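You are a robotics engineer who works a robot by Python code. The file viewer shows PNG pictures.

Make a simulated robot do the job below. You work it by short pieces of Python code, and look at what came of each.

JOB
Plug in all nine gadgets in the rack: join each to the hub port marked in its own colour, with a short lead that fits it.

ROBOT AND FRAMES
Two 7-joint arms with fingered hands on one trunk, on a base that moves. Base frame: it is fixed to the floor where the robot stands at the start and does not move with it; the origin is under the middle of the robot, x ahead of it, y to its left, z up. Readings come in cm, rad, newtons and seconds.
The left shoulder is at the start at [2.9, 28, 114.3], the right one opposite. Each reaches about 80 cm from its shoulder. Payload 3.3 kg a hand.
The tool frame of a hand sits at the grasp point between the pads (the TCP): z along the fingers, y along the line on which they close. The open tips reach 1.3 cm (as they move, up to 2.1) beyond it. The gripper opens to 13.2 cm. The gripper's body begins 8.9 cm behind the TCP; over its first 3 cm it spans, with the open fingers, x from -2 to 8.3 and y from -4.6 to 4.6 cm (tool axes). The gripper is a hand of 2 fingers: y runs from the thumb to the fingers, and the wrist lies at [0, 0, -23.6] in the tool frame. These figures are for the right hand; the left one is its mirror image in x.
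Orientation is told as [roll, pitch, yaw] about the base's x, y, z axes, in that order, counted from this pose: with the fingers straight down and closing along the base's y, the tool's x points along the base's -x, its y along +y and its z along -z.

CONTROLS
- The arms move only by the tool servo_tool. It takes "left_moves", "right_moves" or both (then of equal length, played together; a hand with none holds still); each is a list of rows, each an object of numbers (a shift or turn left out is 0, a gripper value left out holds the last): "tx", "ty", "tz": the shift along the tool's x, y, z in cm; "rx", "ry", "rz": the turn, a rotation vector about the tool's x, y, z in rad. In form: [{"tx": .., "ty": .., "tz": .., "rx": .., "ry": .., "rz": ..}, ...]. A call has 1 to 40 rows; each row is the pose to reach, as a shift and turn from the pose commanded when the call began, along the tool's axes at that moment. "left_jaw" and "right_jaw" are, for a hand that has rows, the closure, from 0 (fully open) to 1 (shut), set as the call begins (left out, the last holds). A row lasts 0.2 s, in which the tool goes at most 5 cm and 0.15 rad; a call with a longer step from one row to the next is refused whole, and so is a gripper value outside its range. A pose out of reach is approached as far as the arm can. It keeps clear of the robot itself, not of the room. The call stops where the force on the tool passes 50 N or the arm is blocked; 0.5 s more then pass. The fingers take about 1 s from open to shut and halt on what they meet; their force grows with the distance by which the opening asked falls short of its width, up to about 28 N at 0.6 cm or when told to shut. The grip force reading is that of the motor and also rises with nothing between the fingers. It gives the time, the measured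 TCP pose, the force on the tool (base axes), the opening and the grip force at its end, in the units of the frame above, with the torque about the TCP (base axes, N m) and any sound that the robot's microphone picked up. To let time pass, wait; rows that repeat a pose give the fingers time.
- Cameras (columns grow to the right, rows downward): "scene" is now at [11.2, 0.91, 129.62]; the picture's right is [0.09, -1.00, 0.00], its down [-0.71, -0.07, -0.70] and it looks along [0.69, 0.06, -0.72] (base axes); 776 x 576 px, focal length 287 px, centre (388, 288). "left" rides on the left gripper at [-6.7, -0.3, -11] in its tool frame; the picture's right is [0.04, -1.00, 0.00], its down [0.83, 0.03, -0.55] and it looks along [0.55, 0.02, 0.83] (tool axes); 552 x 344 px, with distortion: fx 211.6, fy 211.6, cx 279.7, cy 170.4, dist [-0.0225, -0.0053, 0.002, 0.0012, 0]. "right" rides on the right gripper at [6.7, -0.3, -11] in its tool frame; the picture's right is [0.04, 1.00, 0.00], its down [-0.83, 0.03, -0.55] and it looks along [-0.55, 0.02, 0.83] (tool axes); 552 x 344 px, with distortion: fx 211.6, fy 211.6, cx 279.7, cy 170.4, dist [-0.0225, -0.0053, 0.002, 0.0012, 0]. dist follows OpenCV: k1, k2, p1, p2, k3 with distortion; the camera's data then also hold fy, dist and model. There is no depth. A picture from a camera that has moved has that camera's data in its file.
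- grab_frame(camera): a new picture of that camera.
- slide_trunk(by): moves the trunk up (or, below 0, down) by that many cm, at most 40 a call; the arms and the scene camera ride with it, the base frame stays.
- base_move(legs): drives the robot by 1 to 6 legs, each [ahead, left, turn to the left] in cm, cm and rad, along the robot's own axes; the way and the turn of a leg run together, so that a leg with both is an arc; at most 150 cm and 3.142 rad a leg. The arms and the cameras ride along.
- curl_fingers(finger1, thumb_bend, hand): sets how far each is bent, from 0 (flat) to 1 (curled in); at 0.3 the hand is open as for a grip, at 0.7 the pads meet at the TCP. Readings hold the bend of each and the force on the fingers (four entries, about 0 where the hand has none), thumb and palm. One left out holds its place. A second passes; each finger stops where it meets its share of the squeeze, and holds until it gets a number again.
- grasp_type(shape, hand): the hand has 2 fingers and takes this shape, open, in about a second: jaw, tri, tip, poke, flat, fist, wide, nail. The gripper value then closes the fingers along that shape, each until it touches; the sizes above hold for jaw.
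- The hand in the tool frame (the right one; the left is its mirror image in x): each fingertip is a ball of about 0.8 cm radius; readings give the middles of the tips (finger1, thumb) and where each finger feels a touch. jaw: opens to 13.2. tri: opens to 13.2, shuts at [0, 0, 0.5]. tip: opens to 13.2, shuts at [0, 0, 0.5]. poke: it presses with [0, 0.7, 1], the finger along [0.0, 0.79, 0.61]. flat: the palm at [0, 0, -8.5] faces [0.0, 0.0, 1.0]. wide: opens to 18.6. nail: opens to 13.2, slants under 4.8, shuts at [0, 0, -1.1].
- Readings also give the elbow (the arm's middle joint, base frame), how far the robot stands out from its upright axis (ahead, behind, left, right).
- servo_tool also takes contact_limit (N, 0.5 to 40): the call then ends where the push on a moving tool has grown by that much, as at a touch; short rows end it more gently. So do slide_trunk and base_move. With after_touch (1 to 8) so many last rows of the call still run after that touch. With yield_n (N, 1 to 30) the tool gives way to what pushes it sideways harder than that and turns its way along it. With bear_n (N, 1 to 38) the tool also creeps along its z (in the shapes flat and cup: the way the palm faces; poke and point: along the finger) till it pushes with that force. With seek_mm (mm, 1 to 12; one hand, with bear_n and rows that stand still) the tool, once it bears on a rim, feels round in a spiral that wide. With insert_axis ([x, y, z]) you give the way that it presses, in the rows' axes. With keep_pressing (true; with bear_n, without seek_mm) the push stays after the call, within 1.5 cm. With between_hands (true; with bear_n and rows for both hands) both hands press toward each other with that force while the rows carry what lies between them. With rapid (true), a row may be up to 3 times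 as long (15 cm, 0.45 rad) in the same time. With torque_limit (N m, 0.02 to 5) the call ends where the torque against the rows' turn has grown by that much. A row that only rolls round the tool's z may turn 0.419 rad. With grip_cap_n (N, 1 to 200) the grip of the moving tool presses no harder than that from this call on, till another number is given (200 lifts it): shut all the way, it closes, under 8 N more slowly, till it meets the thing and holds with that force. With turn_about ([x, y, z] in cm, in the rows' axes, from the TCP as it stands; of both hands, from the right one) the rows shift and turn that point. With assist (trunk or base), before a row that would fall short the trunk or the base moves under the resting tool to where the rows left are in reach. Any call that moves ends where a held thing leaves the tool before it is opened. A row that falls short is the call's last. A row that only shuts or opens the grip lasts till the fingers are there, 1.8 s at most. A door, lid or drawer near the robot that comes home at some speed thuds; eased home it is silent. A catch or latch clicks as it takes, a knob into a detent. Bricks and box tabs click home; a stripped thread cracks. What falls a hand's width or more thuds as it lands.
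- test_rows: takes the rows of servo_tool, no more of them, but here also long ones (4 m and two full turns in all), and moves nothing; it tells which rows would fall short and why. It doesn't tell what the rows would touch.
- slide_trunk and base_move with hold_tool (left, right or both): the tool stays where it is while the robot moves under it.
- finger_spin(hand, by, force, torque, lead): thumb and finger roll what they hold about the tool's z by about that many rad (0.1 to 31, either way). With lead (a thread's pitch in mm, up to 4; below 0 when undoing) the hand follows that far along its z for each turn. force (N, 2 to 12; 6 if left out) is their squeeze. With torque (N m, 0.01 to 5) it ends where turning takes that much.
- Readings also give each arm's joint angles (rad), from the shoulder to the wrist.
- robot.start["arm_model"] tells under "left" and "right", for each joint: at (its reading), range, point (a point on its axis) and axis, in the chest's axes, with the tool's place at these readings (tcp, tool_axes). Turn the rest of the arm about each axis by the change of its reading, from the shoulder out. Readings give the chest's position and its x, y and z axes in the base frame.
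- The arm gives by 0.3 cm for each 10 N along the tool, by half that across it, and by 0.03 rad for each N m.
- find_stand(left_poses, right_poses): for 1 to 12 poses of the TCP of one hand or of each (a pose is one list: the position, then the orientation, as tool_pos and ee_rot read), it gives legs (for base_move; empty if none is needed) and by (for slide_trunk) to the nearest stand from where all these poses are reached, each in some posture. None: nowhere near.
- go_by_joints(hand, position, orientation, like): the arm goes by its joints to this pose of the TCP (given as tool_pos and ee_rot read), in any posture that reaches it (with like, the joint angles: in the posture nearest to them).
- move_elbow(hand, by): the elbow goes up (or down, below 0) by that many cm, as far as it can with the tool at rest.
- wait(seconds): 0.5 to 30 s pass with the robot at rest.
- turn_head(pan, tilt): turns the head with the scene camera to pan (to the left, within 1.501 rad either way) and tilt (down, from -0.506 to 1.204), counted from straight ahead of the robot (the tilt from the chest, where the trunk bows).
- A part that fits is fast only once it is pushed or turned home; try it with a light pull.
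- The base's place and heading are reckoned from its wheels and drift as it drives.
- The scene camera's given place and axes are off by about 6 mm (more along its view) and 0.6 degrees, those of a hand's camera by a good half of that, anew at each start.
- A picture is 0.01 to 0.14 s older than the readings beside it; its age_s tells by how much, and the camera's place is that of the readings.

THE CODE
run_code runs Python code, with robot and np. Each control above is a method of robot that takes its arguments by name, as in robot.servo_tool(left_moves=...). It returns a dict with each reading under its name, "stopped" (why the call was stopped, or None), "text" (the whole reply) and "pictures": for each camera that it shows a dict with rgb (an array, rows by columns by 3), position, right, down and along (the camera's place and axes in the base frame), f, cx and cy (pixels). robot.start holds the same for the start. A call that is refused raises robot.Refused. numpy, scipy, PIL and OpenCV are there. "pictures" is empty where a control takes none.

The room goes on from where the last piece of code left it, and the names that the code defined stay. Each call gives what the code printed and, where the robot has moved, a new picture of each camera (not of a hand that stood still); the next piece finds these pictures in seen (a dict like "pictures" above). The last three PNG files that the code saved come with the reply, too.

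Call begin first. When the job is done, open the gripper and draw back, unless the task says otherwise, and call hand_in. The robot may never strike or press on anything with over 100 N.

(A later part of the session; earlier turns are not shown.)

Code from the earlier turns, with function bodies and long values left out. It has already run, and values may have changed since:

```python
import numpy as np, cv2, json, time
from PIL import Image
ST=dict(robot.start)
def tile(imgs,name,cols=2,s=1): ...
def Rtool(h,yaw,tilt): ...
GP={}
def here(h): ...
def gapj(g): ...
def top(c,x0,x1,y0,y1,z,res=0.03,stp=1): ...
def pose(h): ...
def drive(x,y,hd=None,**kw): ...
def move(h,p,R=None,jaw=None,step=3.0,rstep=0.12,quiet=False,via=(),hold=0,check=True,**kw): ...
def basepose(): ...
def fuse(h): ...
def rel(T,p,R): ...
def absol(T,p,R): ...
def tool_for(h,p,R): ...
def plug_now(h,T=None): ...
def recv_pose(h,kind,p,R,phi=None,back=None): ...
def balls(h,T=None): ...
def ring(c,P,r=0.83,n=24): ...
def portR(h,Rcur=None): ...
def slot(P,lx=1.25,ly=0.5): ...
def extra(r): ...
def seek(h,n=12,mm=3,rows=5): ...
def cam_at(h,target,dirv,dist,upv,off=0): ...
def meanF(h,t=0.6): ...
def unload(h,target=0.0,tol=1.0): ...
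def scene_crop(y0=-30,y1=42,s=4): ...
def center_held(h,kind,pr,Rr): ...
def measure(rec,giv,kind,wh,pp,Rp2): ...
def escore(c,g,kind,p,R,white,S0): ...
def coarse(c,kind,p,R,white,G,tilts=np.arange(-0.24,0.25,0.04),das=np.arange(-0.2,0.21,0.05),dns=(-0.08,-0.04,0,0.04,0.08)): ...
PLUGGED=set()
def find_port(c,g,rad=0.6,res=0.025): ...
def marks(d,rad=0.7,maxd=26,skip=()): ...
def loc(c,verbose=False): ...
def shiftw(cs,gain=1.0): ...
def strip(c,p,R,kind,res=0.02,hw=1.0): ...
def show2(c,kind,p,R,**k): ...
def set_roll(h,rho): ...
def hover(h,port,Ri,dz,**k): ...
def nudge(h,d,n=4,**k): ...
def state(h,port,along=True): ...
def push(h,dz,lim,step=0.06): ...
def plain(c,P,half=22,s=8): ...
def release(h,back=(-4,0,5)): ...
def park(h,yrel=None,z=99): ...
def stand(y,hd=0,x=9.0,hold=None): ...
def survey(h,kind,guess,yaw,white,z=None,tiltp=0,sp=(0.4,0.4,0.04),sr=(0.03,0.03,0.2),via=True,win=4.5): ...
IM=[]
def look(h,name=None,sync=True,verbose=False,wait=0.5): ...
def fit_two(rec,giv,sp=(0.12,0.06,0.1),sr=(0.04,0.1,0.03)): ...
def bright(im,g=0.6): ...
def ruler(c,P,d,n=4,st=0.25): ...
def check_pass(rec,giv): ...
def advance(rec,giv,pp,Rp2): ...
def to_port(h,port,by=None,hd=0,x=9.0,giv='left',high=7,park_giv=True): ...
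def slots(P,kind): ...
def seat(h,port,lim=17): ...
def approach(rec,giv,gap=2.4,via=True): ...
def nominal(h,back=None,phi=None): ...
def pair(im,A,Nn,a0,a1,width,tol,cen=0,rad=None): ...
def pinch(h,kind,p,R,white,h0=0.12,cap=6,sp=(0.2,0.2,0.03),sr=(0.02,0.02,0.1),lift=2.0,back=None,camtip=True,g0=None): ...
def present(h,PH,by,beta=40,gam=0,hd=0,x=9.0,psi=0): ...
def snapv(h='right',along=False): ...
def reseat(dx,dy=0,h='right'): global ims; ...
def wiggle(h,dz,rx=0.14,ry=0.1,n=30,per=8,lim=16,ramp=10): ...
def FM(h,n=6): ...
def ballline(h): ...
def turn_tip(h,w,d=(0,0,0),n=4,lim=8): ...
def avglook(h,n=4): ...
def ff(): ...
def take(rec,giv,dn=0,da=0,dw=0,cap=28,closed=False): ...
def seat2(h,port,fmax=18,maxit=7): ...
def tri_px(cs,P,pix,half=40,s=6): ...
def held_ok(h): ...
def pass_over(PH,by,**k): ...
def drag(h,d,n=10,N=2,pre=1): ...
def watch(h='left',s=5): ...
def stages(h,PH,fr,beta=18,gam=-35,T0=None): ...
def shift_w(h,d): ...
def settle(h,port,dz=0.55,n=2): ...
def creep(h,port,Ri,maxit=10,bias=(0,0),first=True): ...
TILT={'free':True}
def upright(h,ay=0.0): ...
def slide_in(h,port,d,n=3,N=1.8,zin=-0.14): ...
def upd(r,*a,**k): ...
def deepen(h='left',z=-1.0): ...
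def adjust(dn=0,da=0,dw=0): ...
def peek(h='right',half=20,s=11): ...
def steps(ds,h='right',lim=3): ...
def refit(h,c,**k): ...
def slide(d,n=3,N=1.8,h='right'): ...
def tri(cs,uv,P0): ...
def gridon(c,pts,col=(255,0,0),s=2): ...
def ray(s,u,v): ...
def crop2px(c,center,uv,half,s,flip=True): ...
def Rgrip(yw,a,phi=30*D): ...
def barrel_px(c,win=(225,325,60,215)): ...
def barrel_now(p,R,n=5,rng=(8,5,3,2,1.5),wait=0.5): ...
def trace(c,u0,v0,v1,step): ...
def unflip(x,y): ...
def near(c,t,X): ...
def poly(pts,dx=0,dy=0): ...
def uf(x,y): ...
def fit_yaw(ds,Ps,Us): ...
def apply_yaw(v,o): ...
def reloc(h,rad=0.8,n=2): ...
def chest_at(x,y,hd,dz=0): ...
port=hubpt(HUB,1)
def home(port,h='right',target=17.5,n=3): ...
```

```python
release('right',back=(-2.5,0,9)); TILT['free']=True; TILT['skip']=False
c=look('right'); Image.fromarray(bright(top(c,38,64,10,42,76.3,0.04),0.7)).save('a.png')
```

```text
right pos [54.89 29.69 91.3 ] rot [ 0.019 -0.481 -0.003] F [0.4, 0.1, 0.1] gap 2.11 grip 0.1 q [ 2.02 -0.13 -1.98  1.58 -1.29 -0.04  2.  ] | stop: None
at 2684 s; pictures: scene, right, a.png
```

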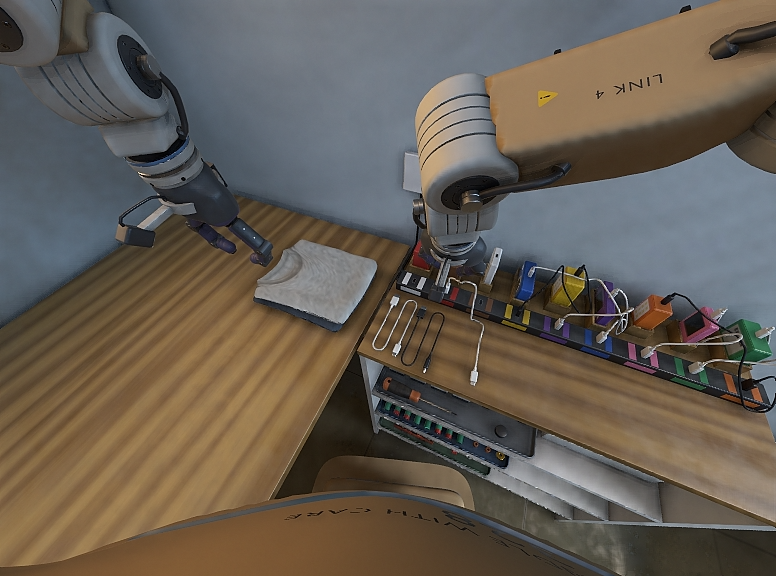

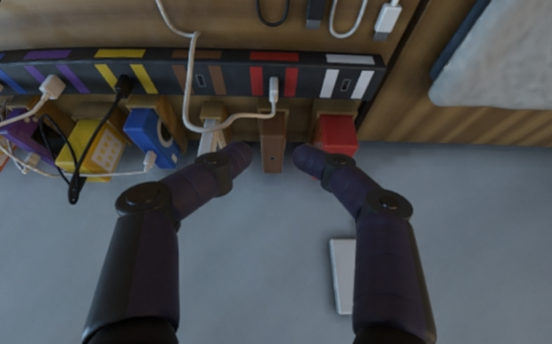

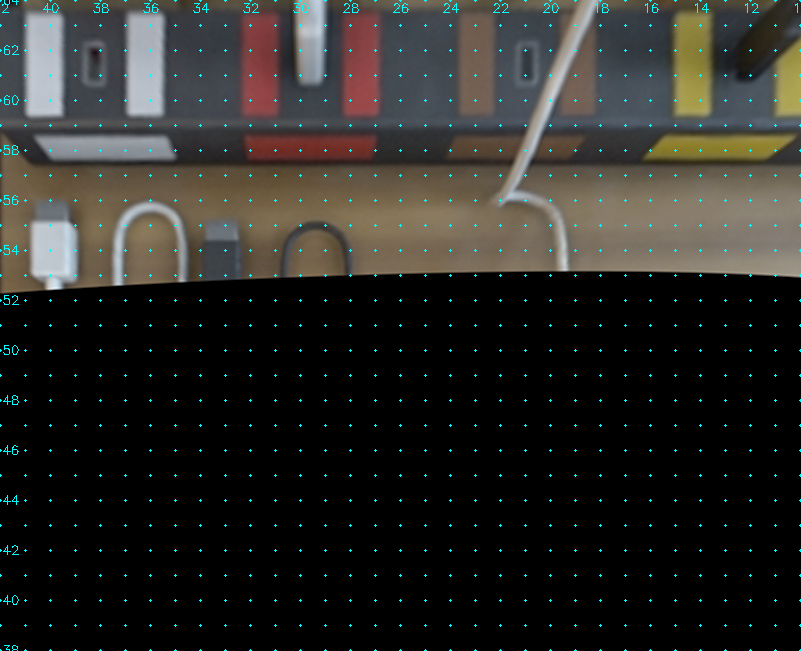

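```python
T=here('right'); move('right',T[0]+[-6,-2,7],None,quiet=True,contact_limit=3); park('right')
stand(9); print(basepose())
move('left',(47,24,92),Rtool('left',0,0),step=3,quiet=True); move('left',(44,20,83),Rtool('left',0,0),step=2,quiet=True,contact_limit=3,jaw=gapj(1.7)); reloc('left')
pp,Rp=survey('left','C',(42.2,18.7),188,True,via=False)
```

```text
base [ 8.28  22.039 -0.003] None
base [ 9.009  8.944 -0.008] None
[ 9.009  8.944 -0.008]
reloc [5, 5] span 26.75932247061191 [ 0.213 -0.081  0.001] 0.507639186400695
left pos [42.56 18.62 79.46] rot [ 0.001 -0.003 -2.999] F [0.4, 0.7, -0.7] gap 1.66 grip 0.1 q [ 1.77  0.09 -2.02  1.83 -1.11  0.05  1.86] | stop: None
fit C p [42.704 19.069 76.378] a [-0.997 -0.075 -0.021] n [-0.021  0.     1.   ] d [-0.55  -0.295  0.018  0.003  0.021 -0.064] pts [56] rms 0.54 offs
at 2708 s; pictures: scene, right, left, a.png
```

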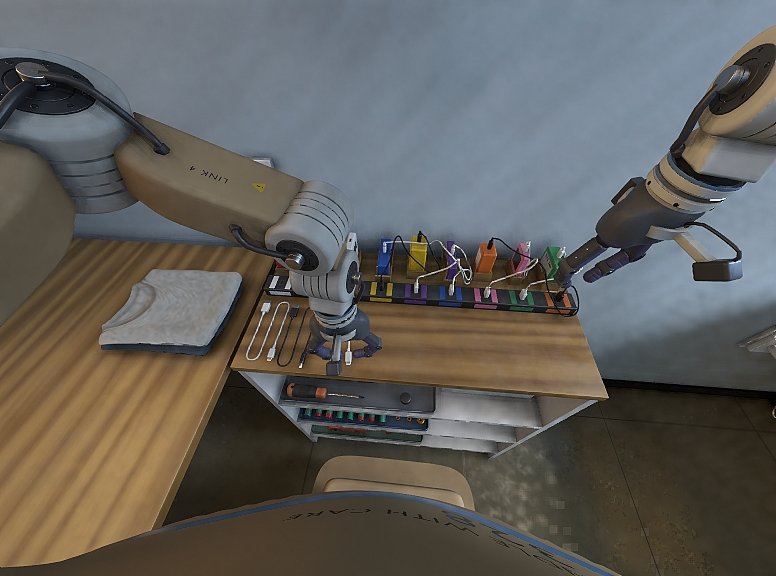

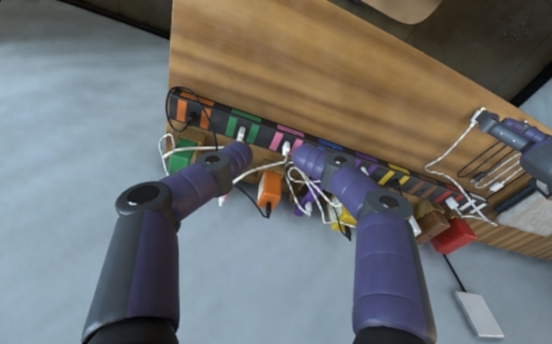

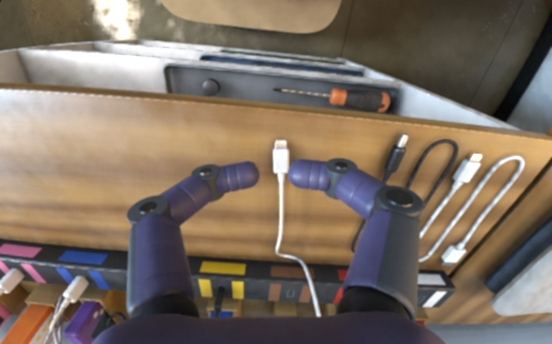

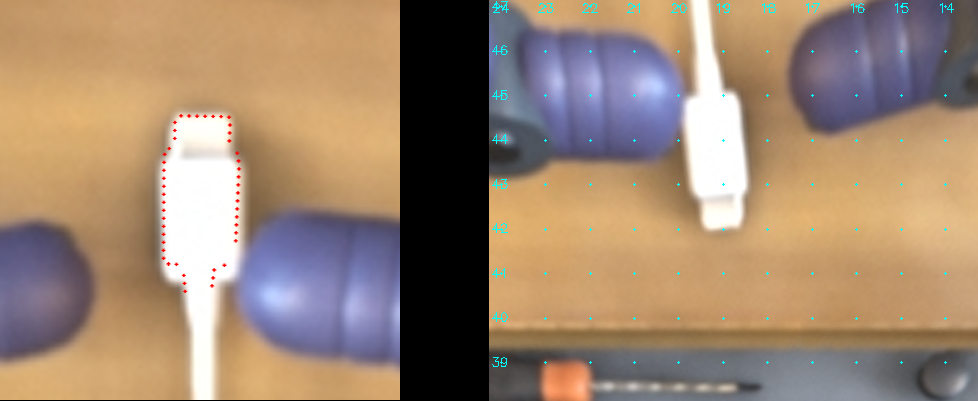

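```python
pinch('left','C',pp,Rp,True,h0=0.06,back=0.55,press=2.5,lift=1.5)
```

```text
before closing [-0.64  -0.038 -0.586] tcp z 75.82
pressed z 75.70 [0.0, -0.1, 2.0]
held [-0.579 -0.057 -0.659] [-0.993 -0.015  0.115] gap 0.9 [4.1, 0.0, 0.0, 0.0, 4.0, 0.1] [[0.03, 0.55, -1.12], [0.0, -0.67, -1.19]]
at 2716 s; pictures: scene, left, a.png
```

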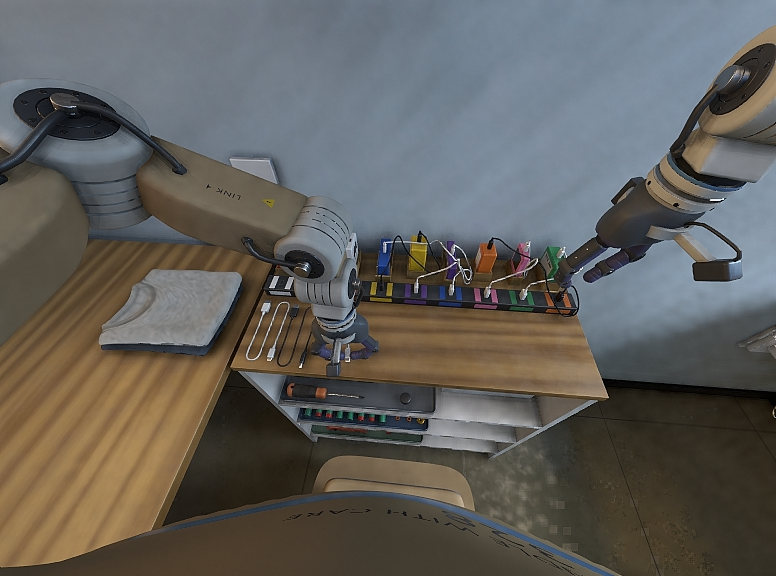

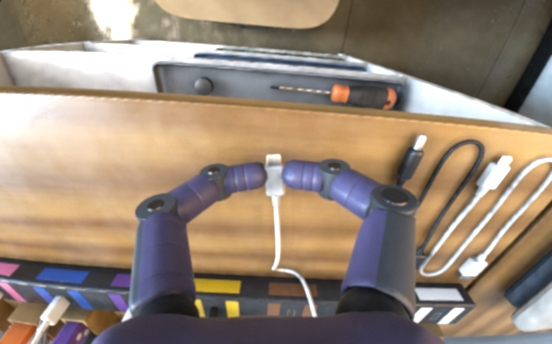

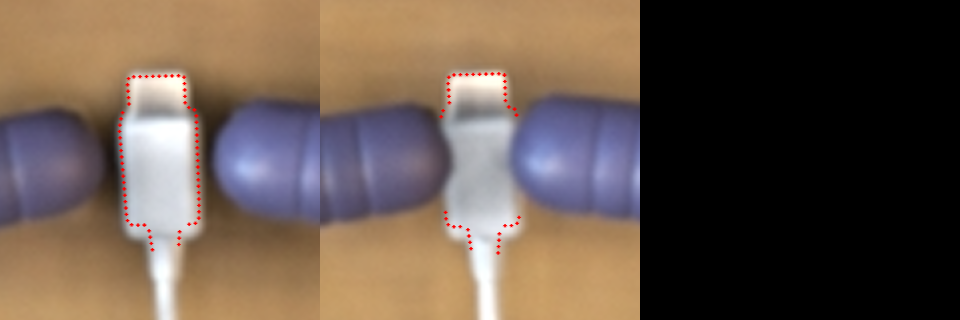

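```python
deepen('left',-0.95)
stand(13,hold='left')
im=watch()
SG=stages('left',(49.5,16,90.5),(0.25,0.5,0.75,1.0)); move('left',*SG[-1],via=SG[:-1],step=1.0,rstep=0.07,quiet=True)
im=watch()
approach('right','left'); advance('right','left',*plug_now('left')); tile(IM,'a.png',2,s=1.4)
```

```text
[-0.757 -0.076 -0.95 ]
base [ 9.047 13.129 -0.006] None
in hand [-0.717 -0.085 -0.966] a [-0.981 -0.007  0.192] n [-0.192 -0.004 -0.981] gap 0.89 [4.1, 4.1] [[0.03, 0.57, -1.14], [-0.06, -0.54, -1.14]]
in hand [-0.702 -0.033 -0.968] a [-0.984 -0.04   0.172] n [-0.172 -0.018 -0.985] gap 0.89 [4.5, 4.5] [[-0.05, 0.6, -1.14], [0.04, -0.58, -1.13]]
ball mid in plug frame [-1.52  -0.027 -0.306]
at 2732 s; pictures: scene, right, left, a.png
```

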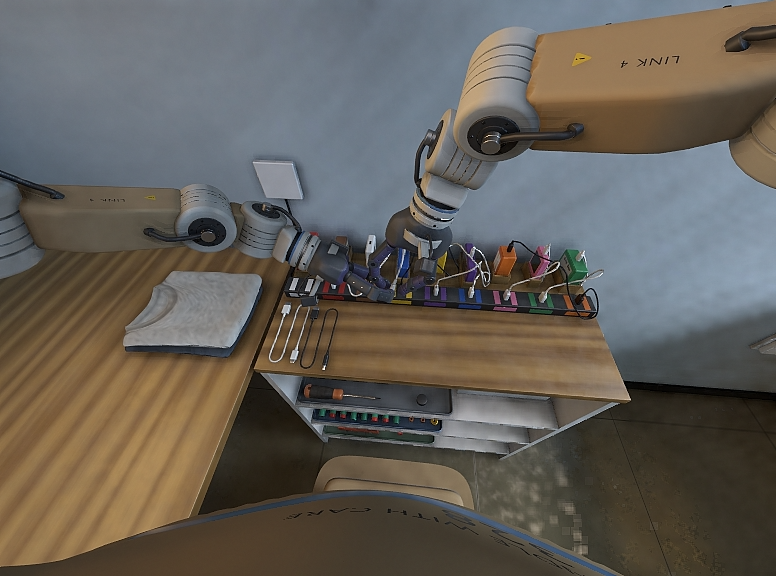

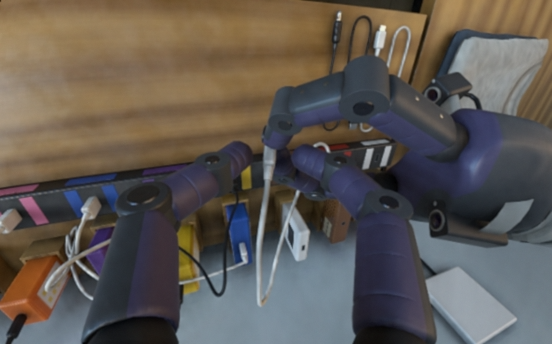

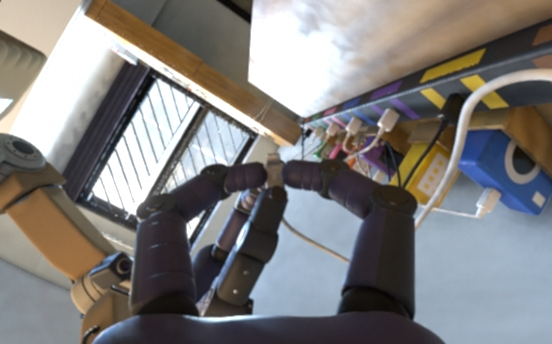

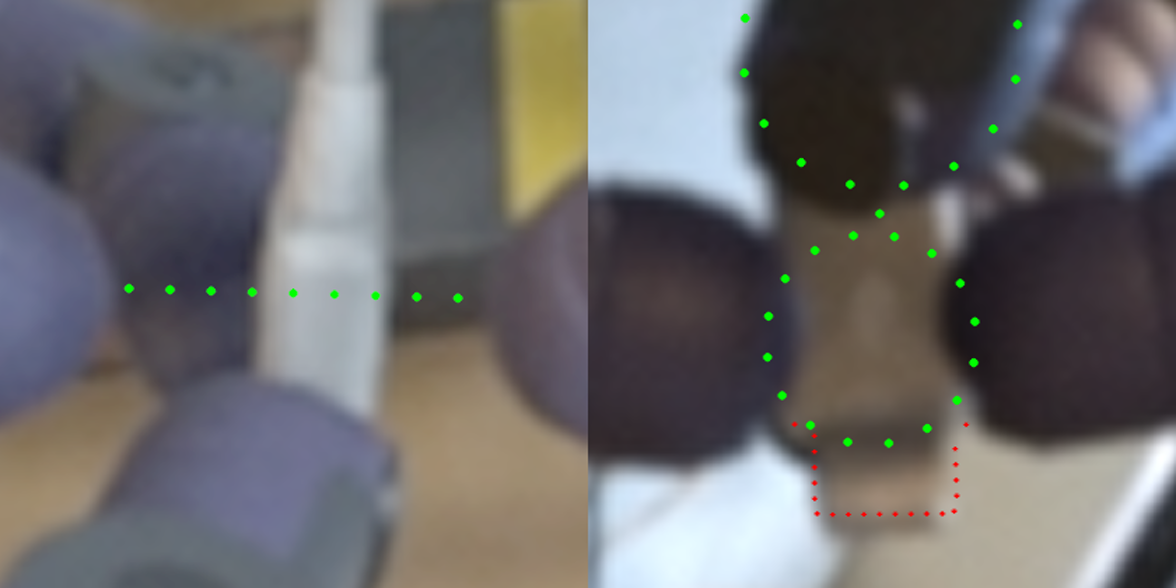

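```python
take('right','left',dn=-0.19,da=0.03,dw=0.03); ff()
```

```text
closed [8.2, 0.1, 0.0, 0.0, 7.9, 0.0] [[-0.15, 0.57, 0.75], [-0.04, -0.19, 0.5]]
firm 0.18 [26.1, 0.0, 0.1, 0.0, 26.1, 0.0] [[-0.05, 0.59, 0.51], [-0.03, -0.09, 0.37]]
lean change -0.002 shift seen [ 0.081  0.071 -0.011]
refit front 86 w0.74 relief 41 w0.56 a [-0.545  0.222 -0.809] ball [-1.351  0.    -0.218]
right 0.18 [26.1, 0.1, 0.0, 0.0, 26.2, 0.0] [[-0.02, 0.56, 0.5], [-0.07, -0.18, 0.33]] [[0.07, 1.0, 0.49], [0.01, -0.65, 0.4]]
left 3.01 [0.0, 0.0, 0.1, 0.0, 0.0, 0.2] None [[0.0, 2.38, -1.03], [-0.07, -2.56, -1.07]]
at 2742 s; pictures: scene, right, left, a.png
```

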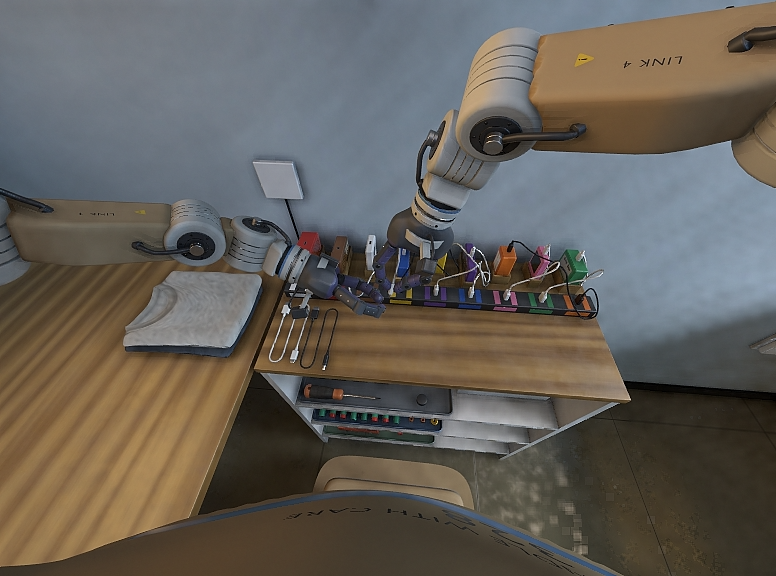

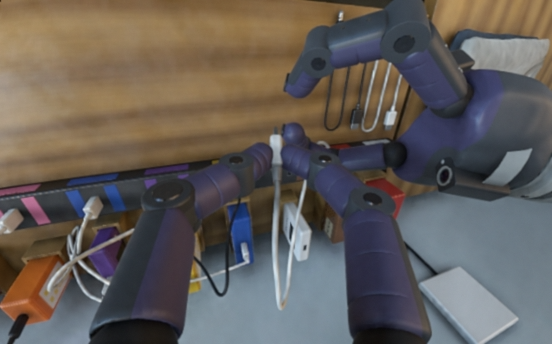

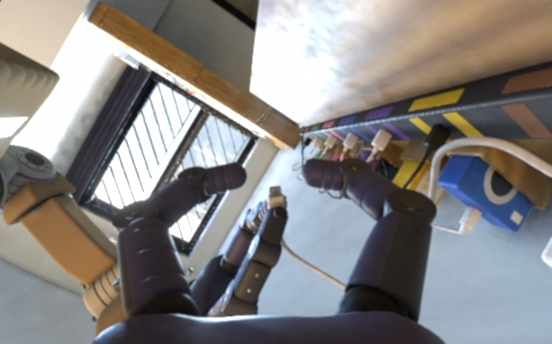

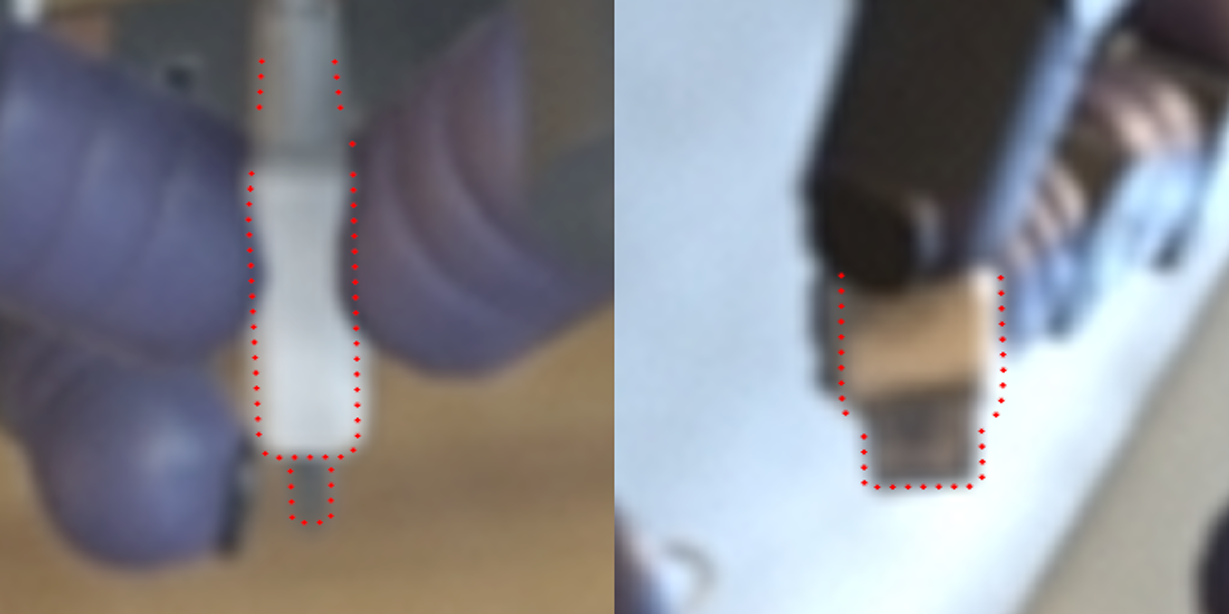

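```python
port=GP['red']
T=here('left'); move('left',T[0]+[-4,6,6],None,step=2.5,quiet=True,contact_limit=3); park('left')
Ri=portR('right'); move('right',*tool_for('right',np.array([51,15,90.5]),Ri),step=1.5,rstep=0.1,quiet=True)
drive(6.3,21.8,None,hold_tool='right'); drive(6.3,21.8,30,hold_tool='right'); print(ST['stopped'],ST['left_elbow'],pose('left')[0],pose('right')[0])
move('right',*tool_for('right',np.array([53,26,90]),Ri),step=1.5,rstep=0.1,quiet=True)
reloc('right'); c=look('right'); print(c['nm'],c['shift'],basepose())
```

```text
base [ 6.52  21.581 -0.007] None
base [ 6.217 21.771  0.425] None
None [14.31, 69.89, 131.54] [32.052 59.627 98.978] [50.779 14.507 92.252]
reloc [4, 4] span 23.1491048811918 [-0.235  0.159 -0.004] 0.22175130617995364
0 [0. 0. 0.] [ 5.937 22.253  0.42 ]
at 2761 s; pictures: scene, right, left
```

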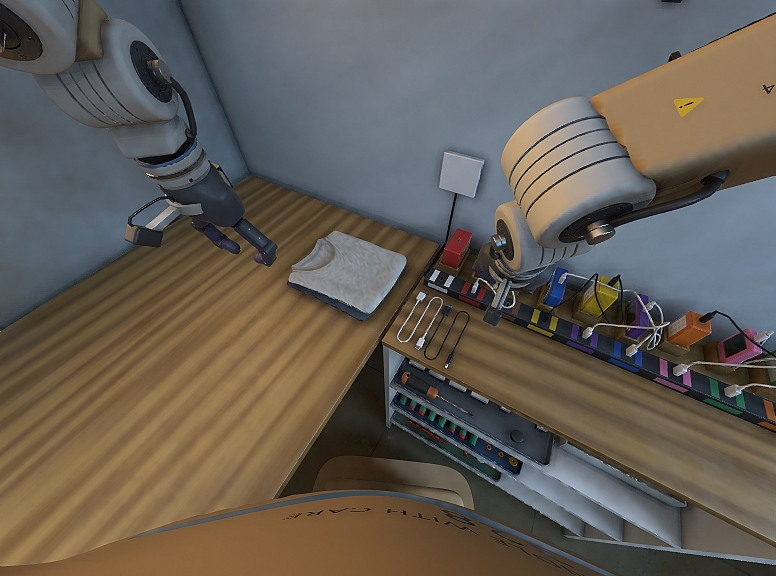

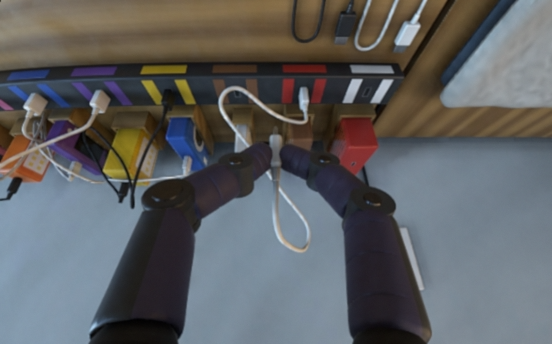

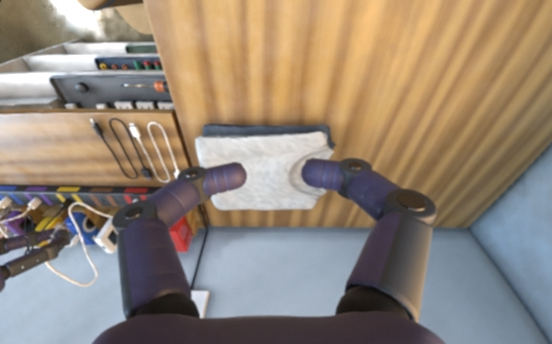

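```python
b=basepose(); drive(b[0],b[1],30,hold_tool='right'); reloc('right')
move('right',*tool_for('right',np.array([57,35,93]),Ri),step=1.5,rstep=0.1,quiet=True); c=look('right'); print(c['nm'],c['shift'])
Ri=to_port('right',port,park_giv=False,high=6)
```

```text
base [ 5.932 22.225  0.526] None
reloc [4, 4] span 23.1491048811918 [ 0.141 -0.151  0.003] 0.2888395478369148
0 [0. 0. 0.]
refit front 86 w0.76 relief 33 w0.52 a [ 0.004  0.044 -0.999] ball [-1.352  0.    -0.17 ]
tip-port [ 0.027 -0.031  1.279] nm 3
at 2772 s; pictures: scene, right, left, a.png
```

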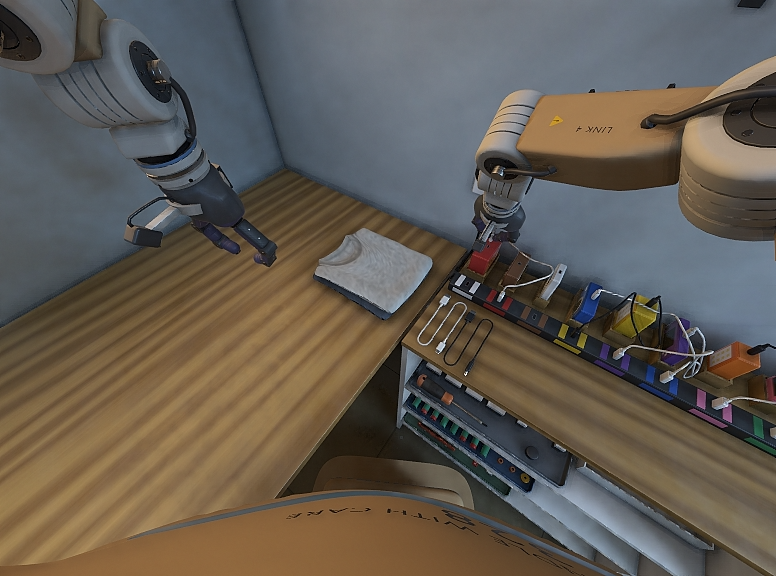

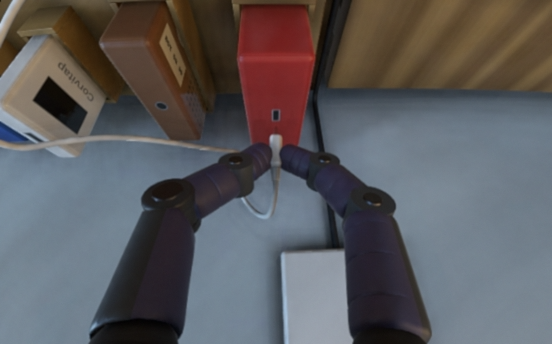

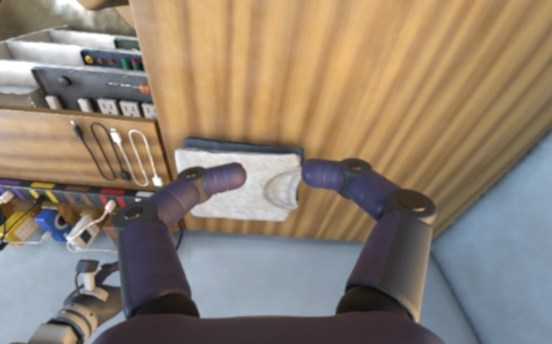

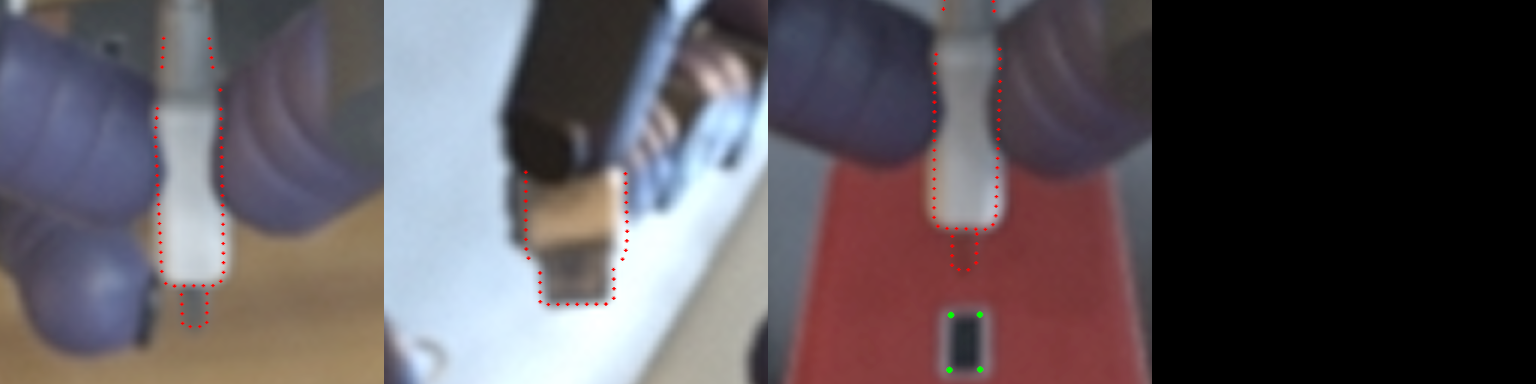

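```python
Ri=settle('right',port,n=2)
```

```text
refit front 83 w0.76 relief 22 w0.52 a [-0.006 -0.001 -1.   ] ball [-1.345 -0.    -0.164]
refit front 80 w0.76 relief 19 w0.52 a [ 0.     0.008 -1.   ] ball [-1.36 -0.   -0.17]
tip-port [-0.155 -0.126  0.47 ] nm 3
at 2776 s; pictures: scene, right, a.png
```

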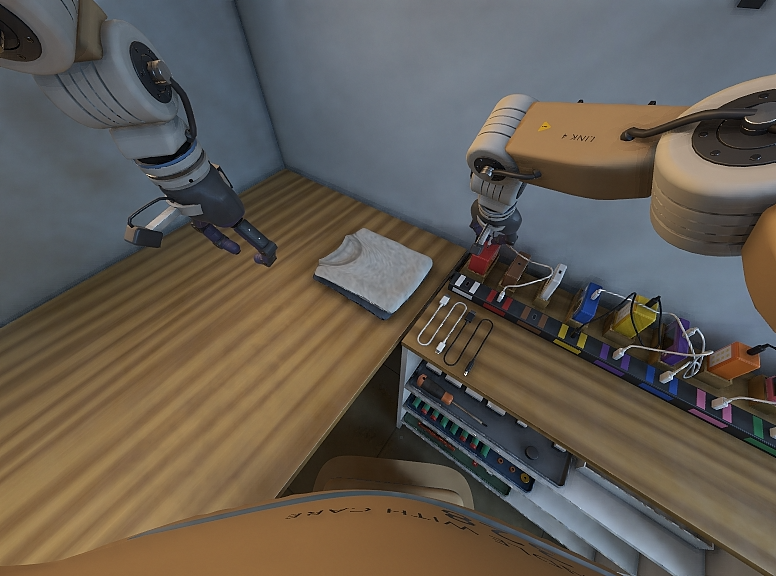

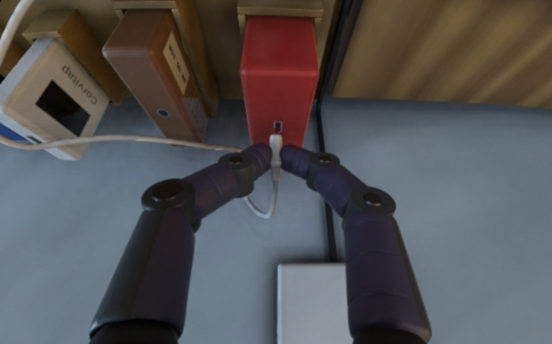

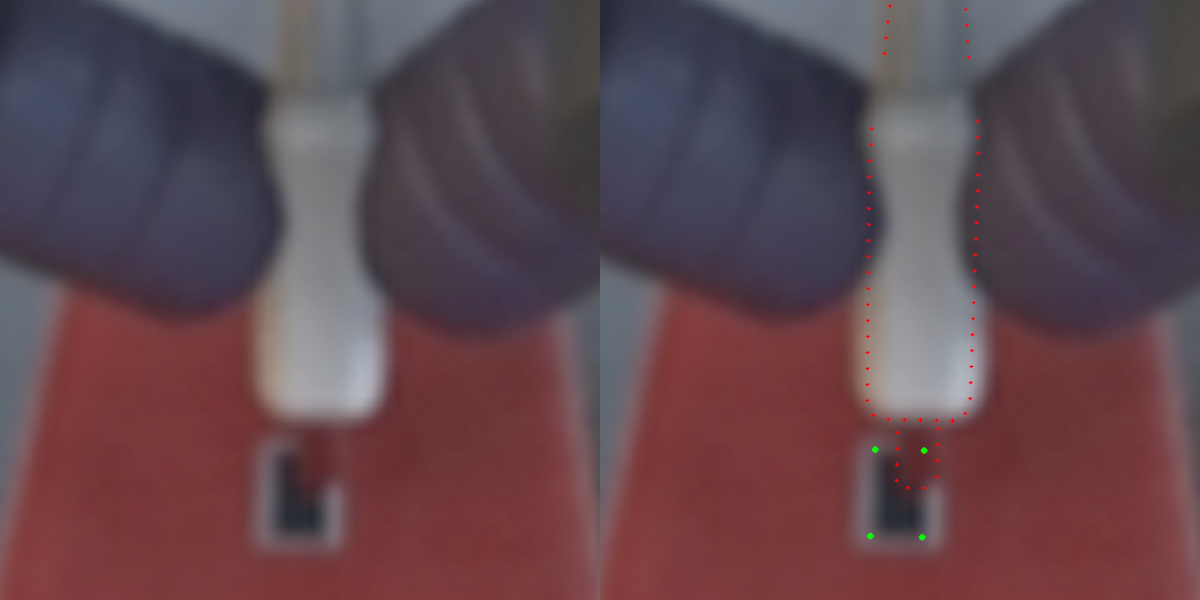

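```python
TILT['free']=False
creep('right',port,Ri,bias=(0.03,0))
```

```text
tip-port [-0.157 -0.126  0.474] tilt 0.008 F [-0.15, -0.31, -0.37] nm 3
tip-port [-0.015 -0.024  0.294] tilt 0.008 F [-0.22, -0.14, 0.09] nm 3
tip-port [ 0.056 -0.042  0.132] tilt 0.006 F [-0.33, 0.24, 0.3] nm 2
tip-port [ 0.016 -0.105  0.028] tilt 0.008 F [-0.29, -0.33, 0.38] nm 1
tip-port [-0.076 -0.112 -0.023] tilt 0.009 F [-0.49, -0.07, 0.26] nm 1
tip-port [-0.066 -0.052 -0.036] tilt 0.009 F [-0.32, 0.03, -0.25] nm 1
right pos [67.3  37.2  86.44] rot [ 0.018 -0.517 -0.01 ] F [-0.5, -0.2, 1.1] gap 0.2 grip 28.2 q [ 1.74 -0.12 -2.19  0.81 -1.14  0.01  1.53] | stop: stopped in row 3 (right hand): the force on the tool changed by as much as was asked; the commanded pose now lies on the row's line, as far along as the tool got
tip-port [-0.036 -0.03  -0.086] tilt 0.007 F [0.18, -0.09, 1.39] nm 1
at 2787 s; pictures: scene, right, a.png
```

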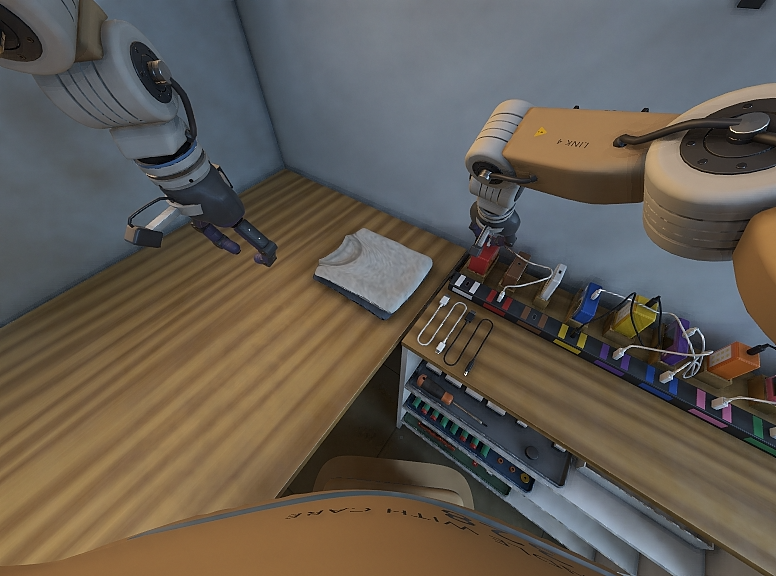

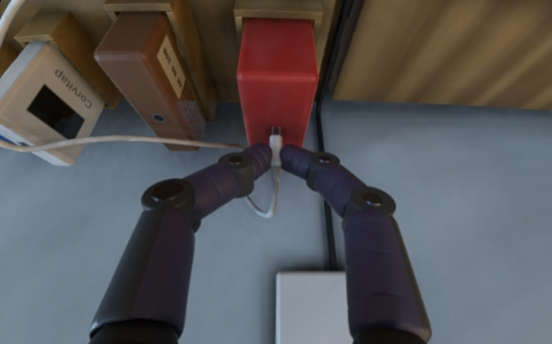

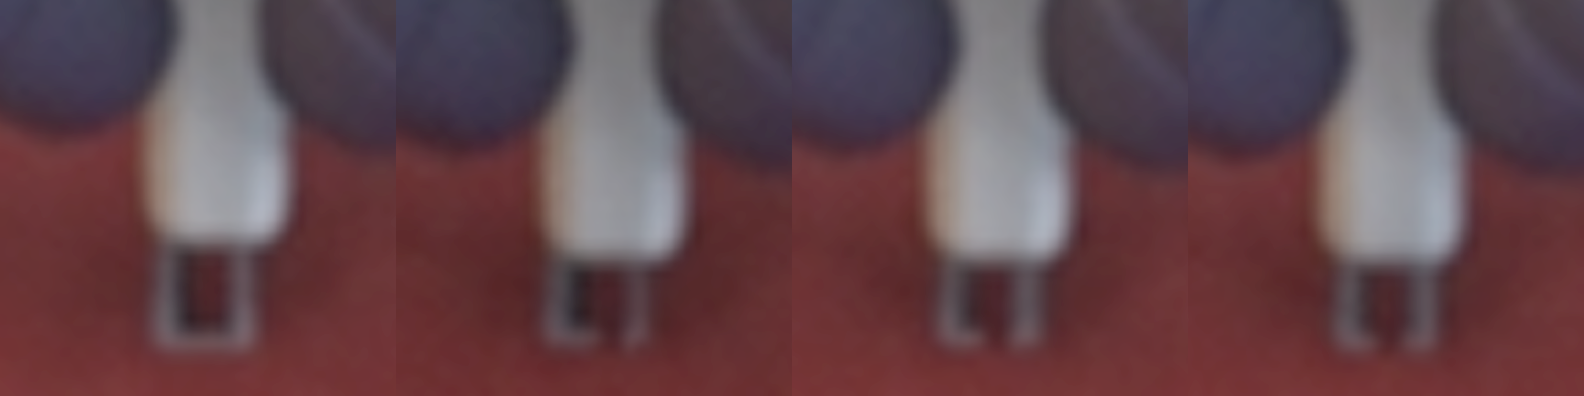

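```python
SKIP={'red'}
slide((0.055,0.01),n=3)
```

```text
F [0.1, -0.31, 2.11] z 86.44 nm 1
F [0.6, -0.18, 3.51] z 86.43 nm 1
F [-0.02, 0.34, 0.98] z 86.40 nm 1
at 2791 s; pictures: scene, a.png
```

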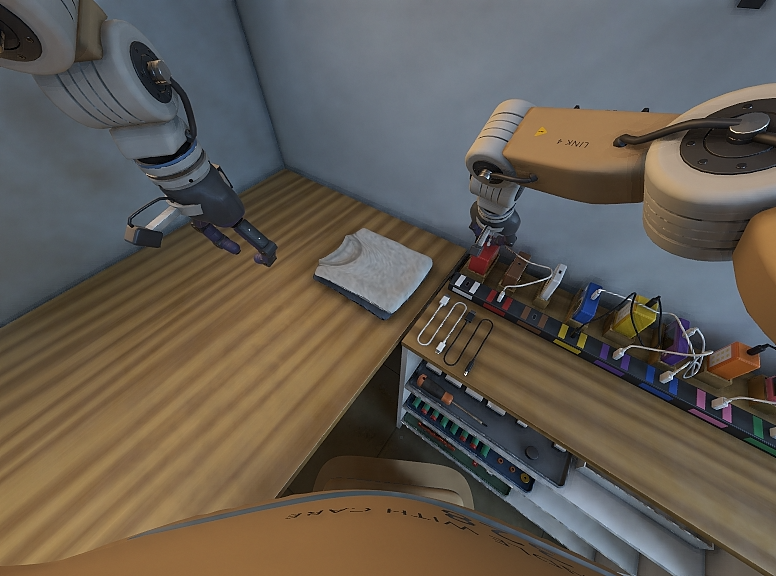

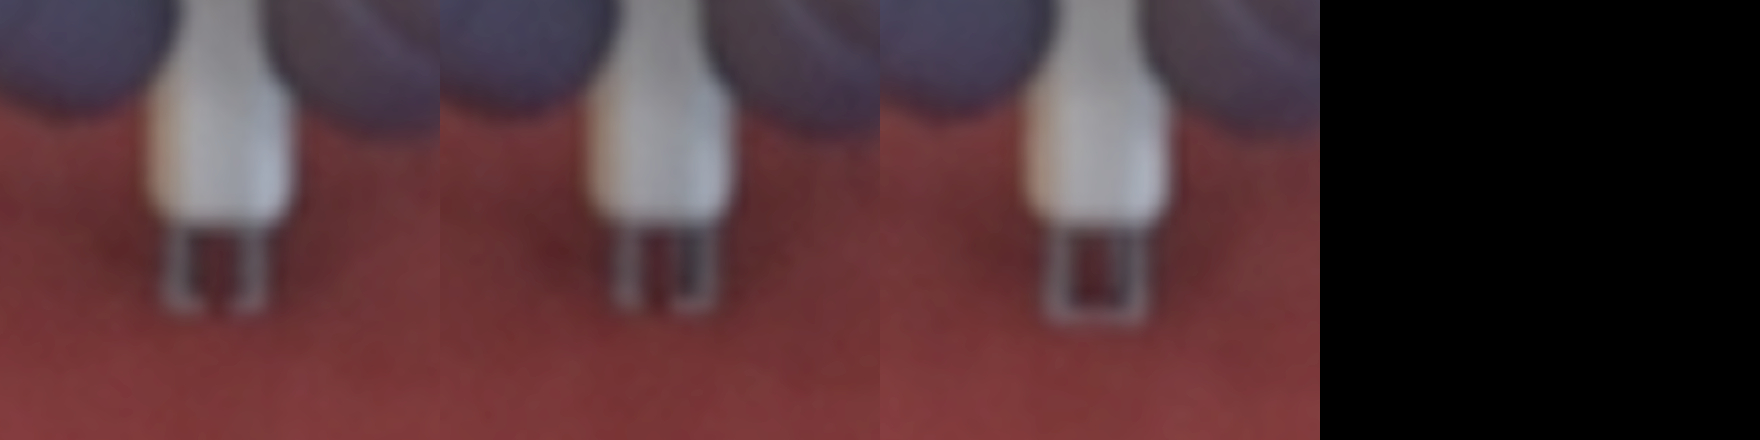

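```python
steps([(0.01,-0.01,-0.08),(0,0,-0.08)],lim=4)
```

```text
F [-0.38, 1.09, 1.44] z 86.44 nm 1
F [0.08, 1.61, 2.52] z 86.41 nm 1
at 2795 s; pictures: scene, a.png
```

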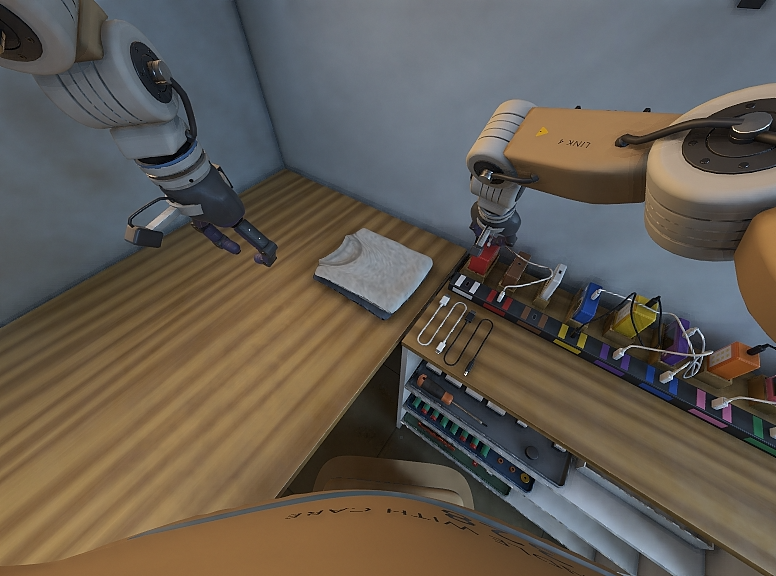

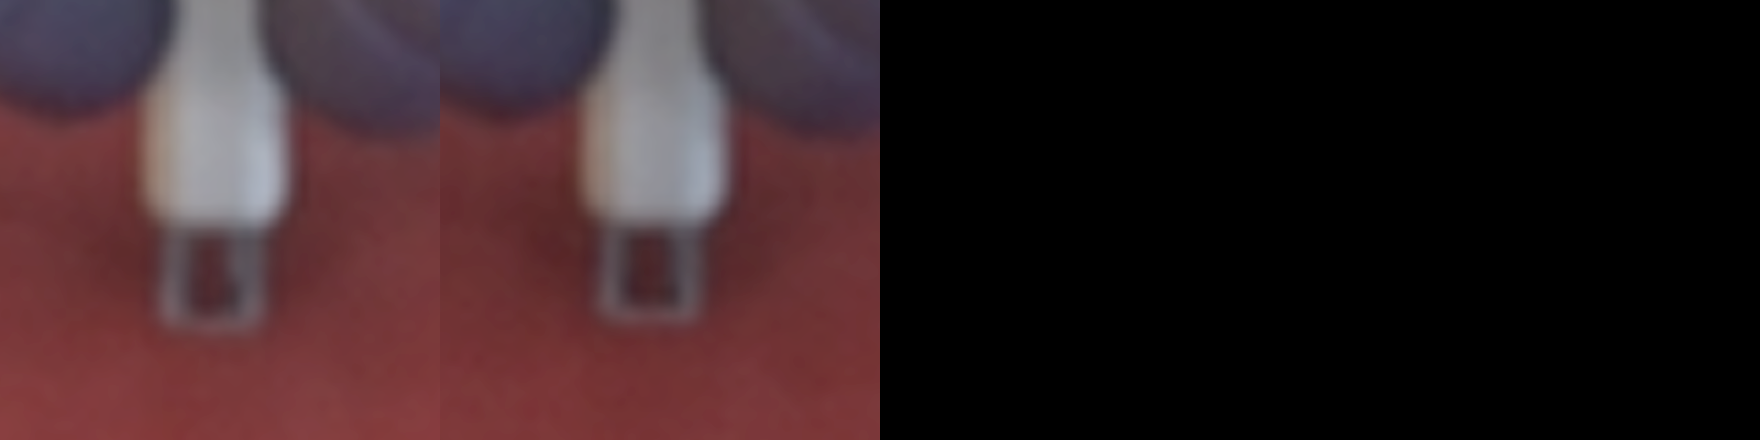

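```python
seat2('right',port)
```

```text
step 0 F [-0.23  1.38  2.41] M [ 0.05 -0.05 -0.04] sunk -0.00 
  step 1 F [-0.433 -0.59   7.04 ] M [-0.007  0.027  0.013] sunk 0.15 
  step 2 F [ 0.447 -0.887  9.907] M [-0.007 -0.027  0.013] sunk 0.41 
   >> heard: snap
  step 3 F [-1.97 -0.57 11.92] M [ 0.03 -0.03  0.03] sunk 0.72 SNAP
  step 4 F [-2.03 -0.55 13.76] M [ 0.05 -0.02  0.01] sunk 0.75 SNAP
SNAP
at 2805 s; pictures: scene, right, a.png
```

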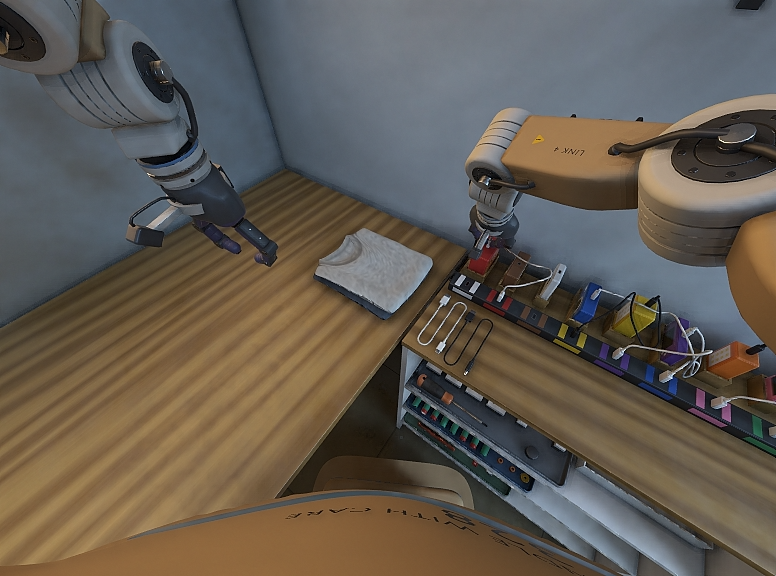

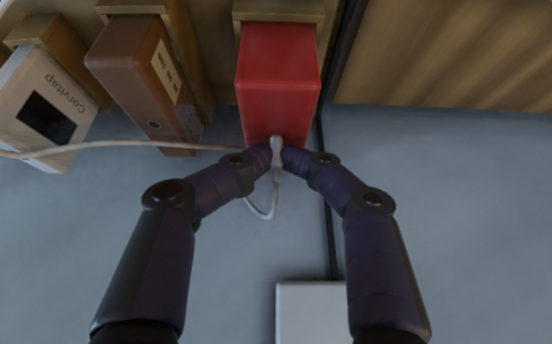

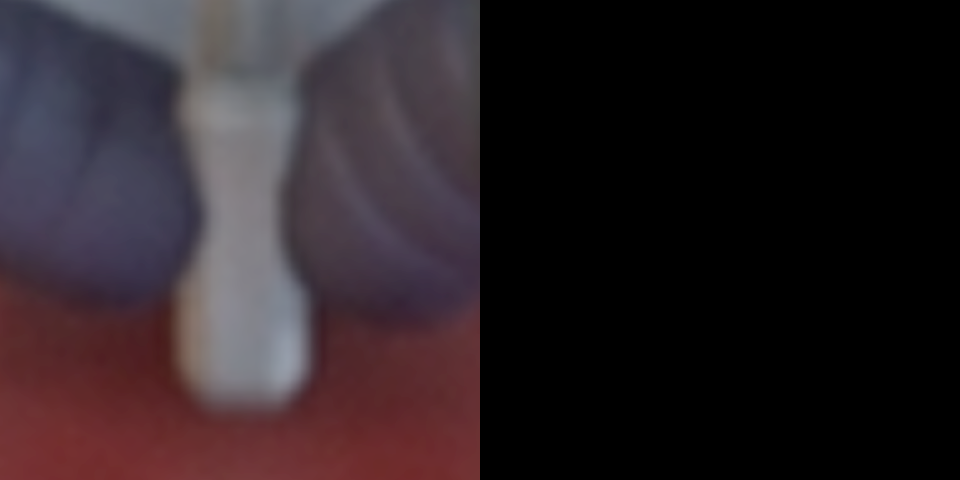

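```python
home(port,n=1,target=16.5)
release('right',back=(-2,0,6))
SKIP=set(); TILT['free']=True; TILT['skip']=False; PLUGGED.add('red')
c=avglook('right',2); a1=bright(plain(c,port+[0,0,1],30,8),0.7)
move('right',(55,30,97),None,quiet=True,contact_limit=3); c=look('right')
tile([a1,cv2.resize(bright(c['rgb'][::-1,::-1],0.7),None,fx=1.8,fy=1.8,interpolation=cv2.INTER_CUBIC)],'a.png',2)
```

```text
F [-1.604 -0.383 13.27 ] z 85.66
F [-1.157 -0.32  16.11 ] z 85.67
right pos [63.17 36.95 93.67] rot [ 0.017 -0.518 -0.003] F [1.0, -0.3, 0.2] gap 2.25 grip 0.1 q [ 1.93 -0.05 -2.02  1.09 -1.33 -0.02  1.66] | stop: None
at 2826 s; pictures: scene, right, a.png
```

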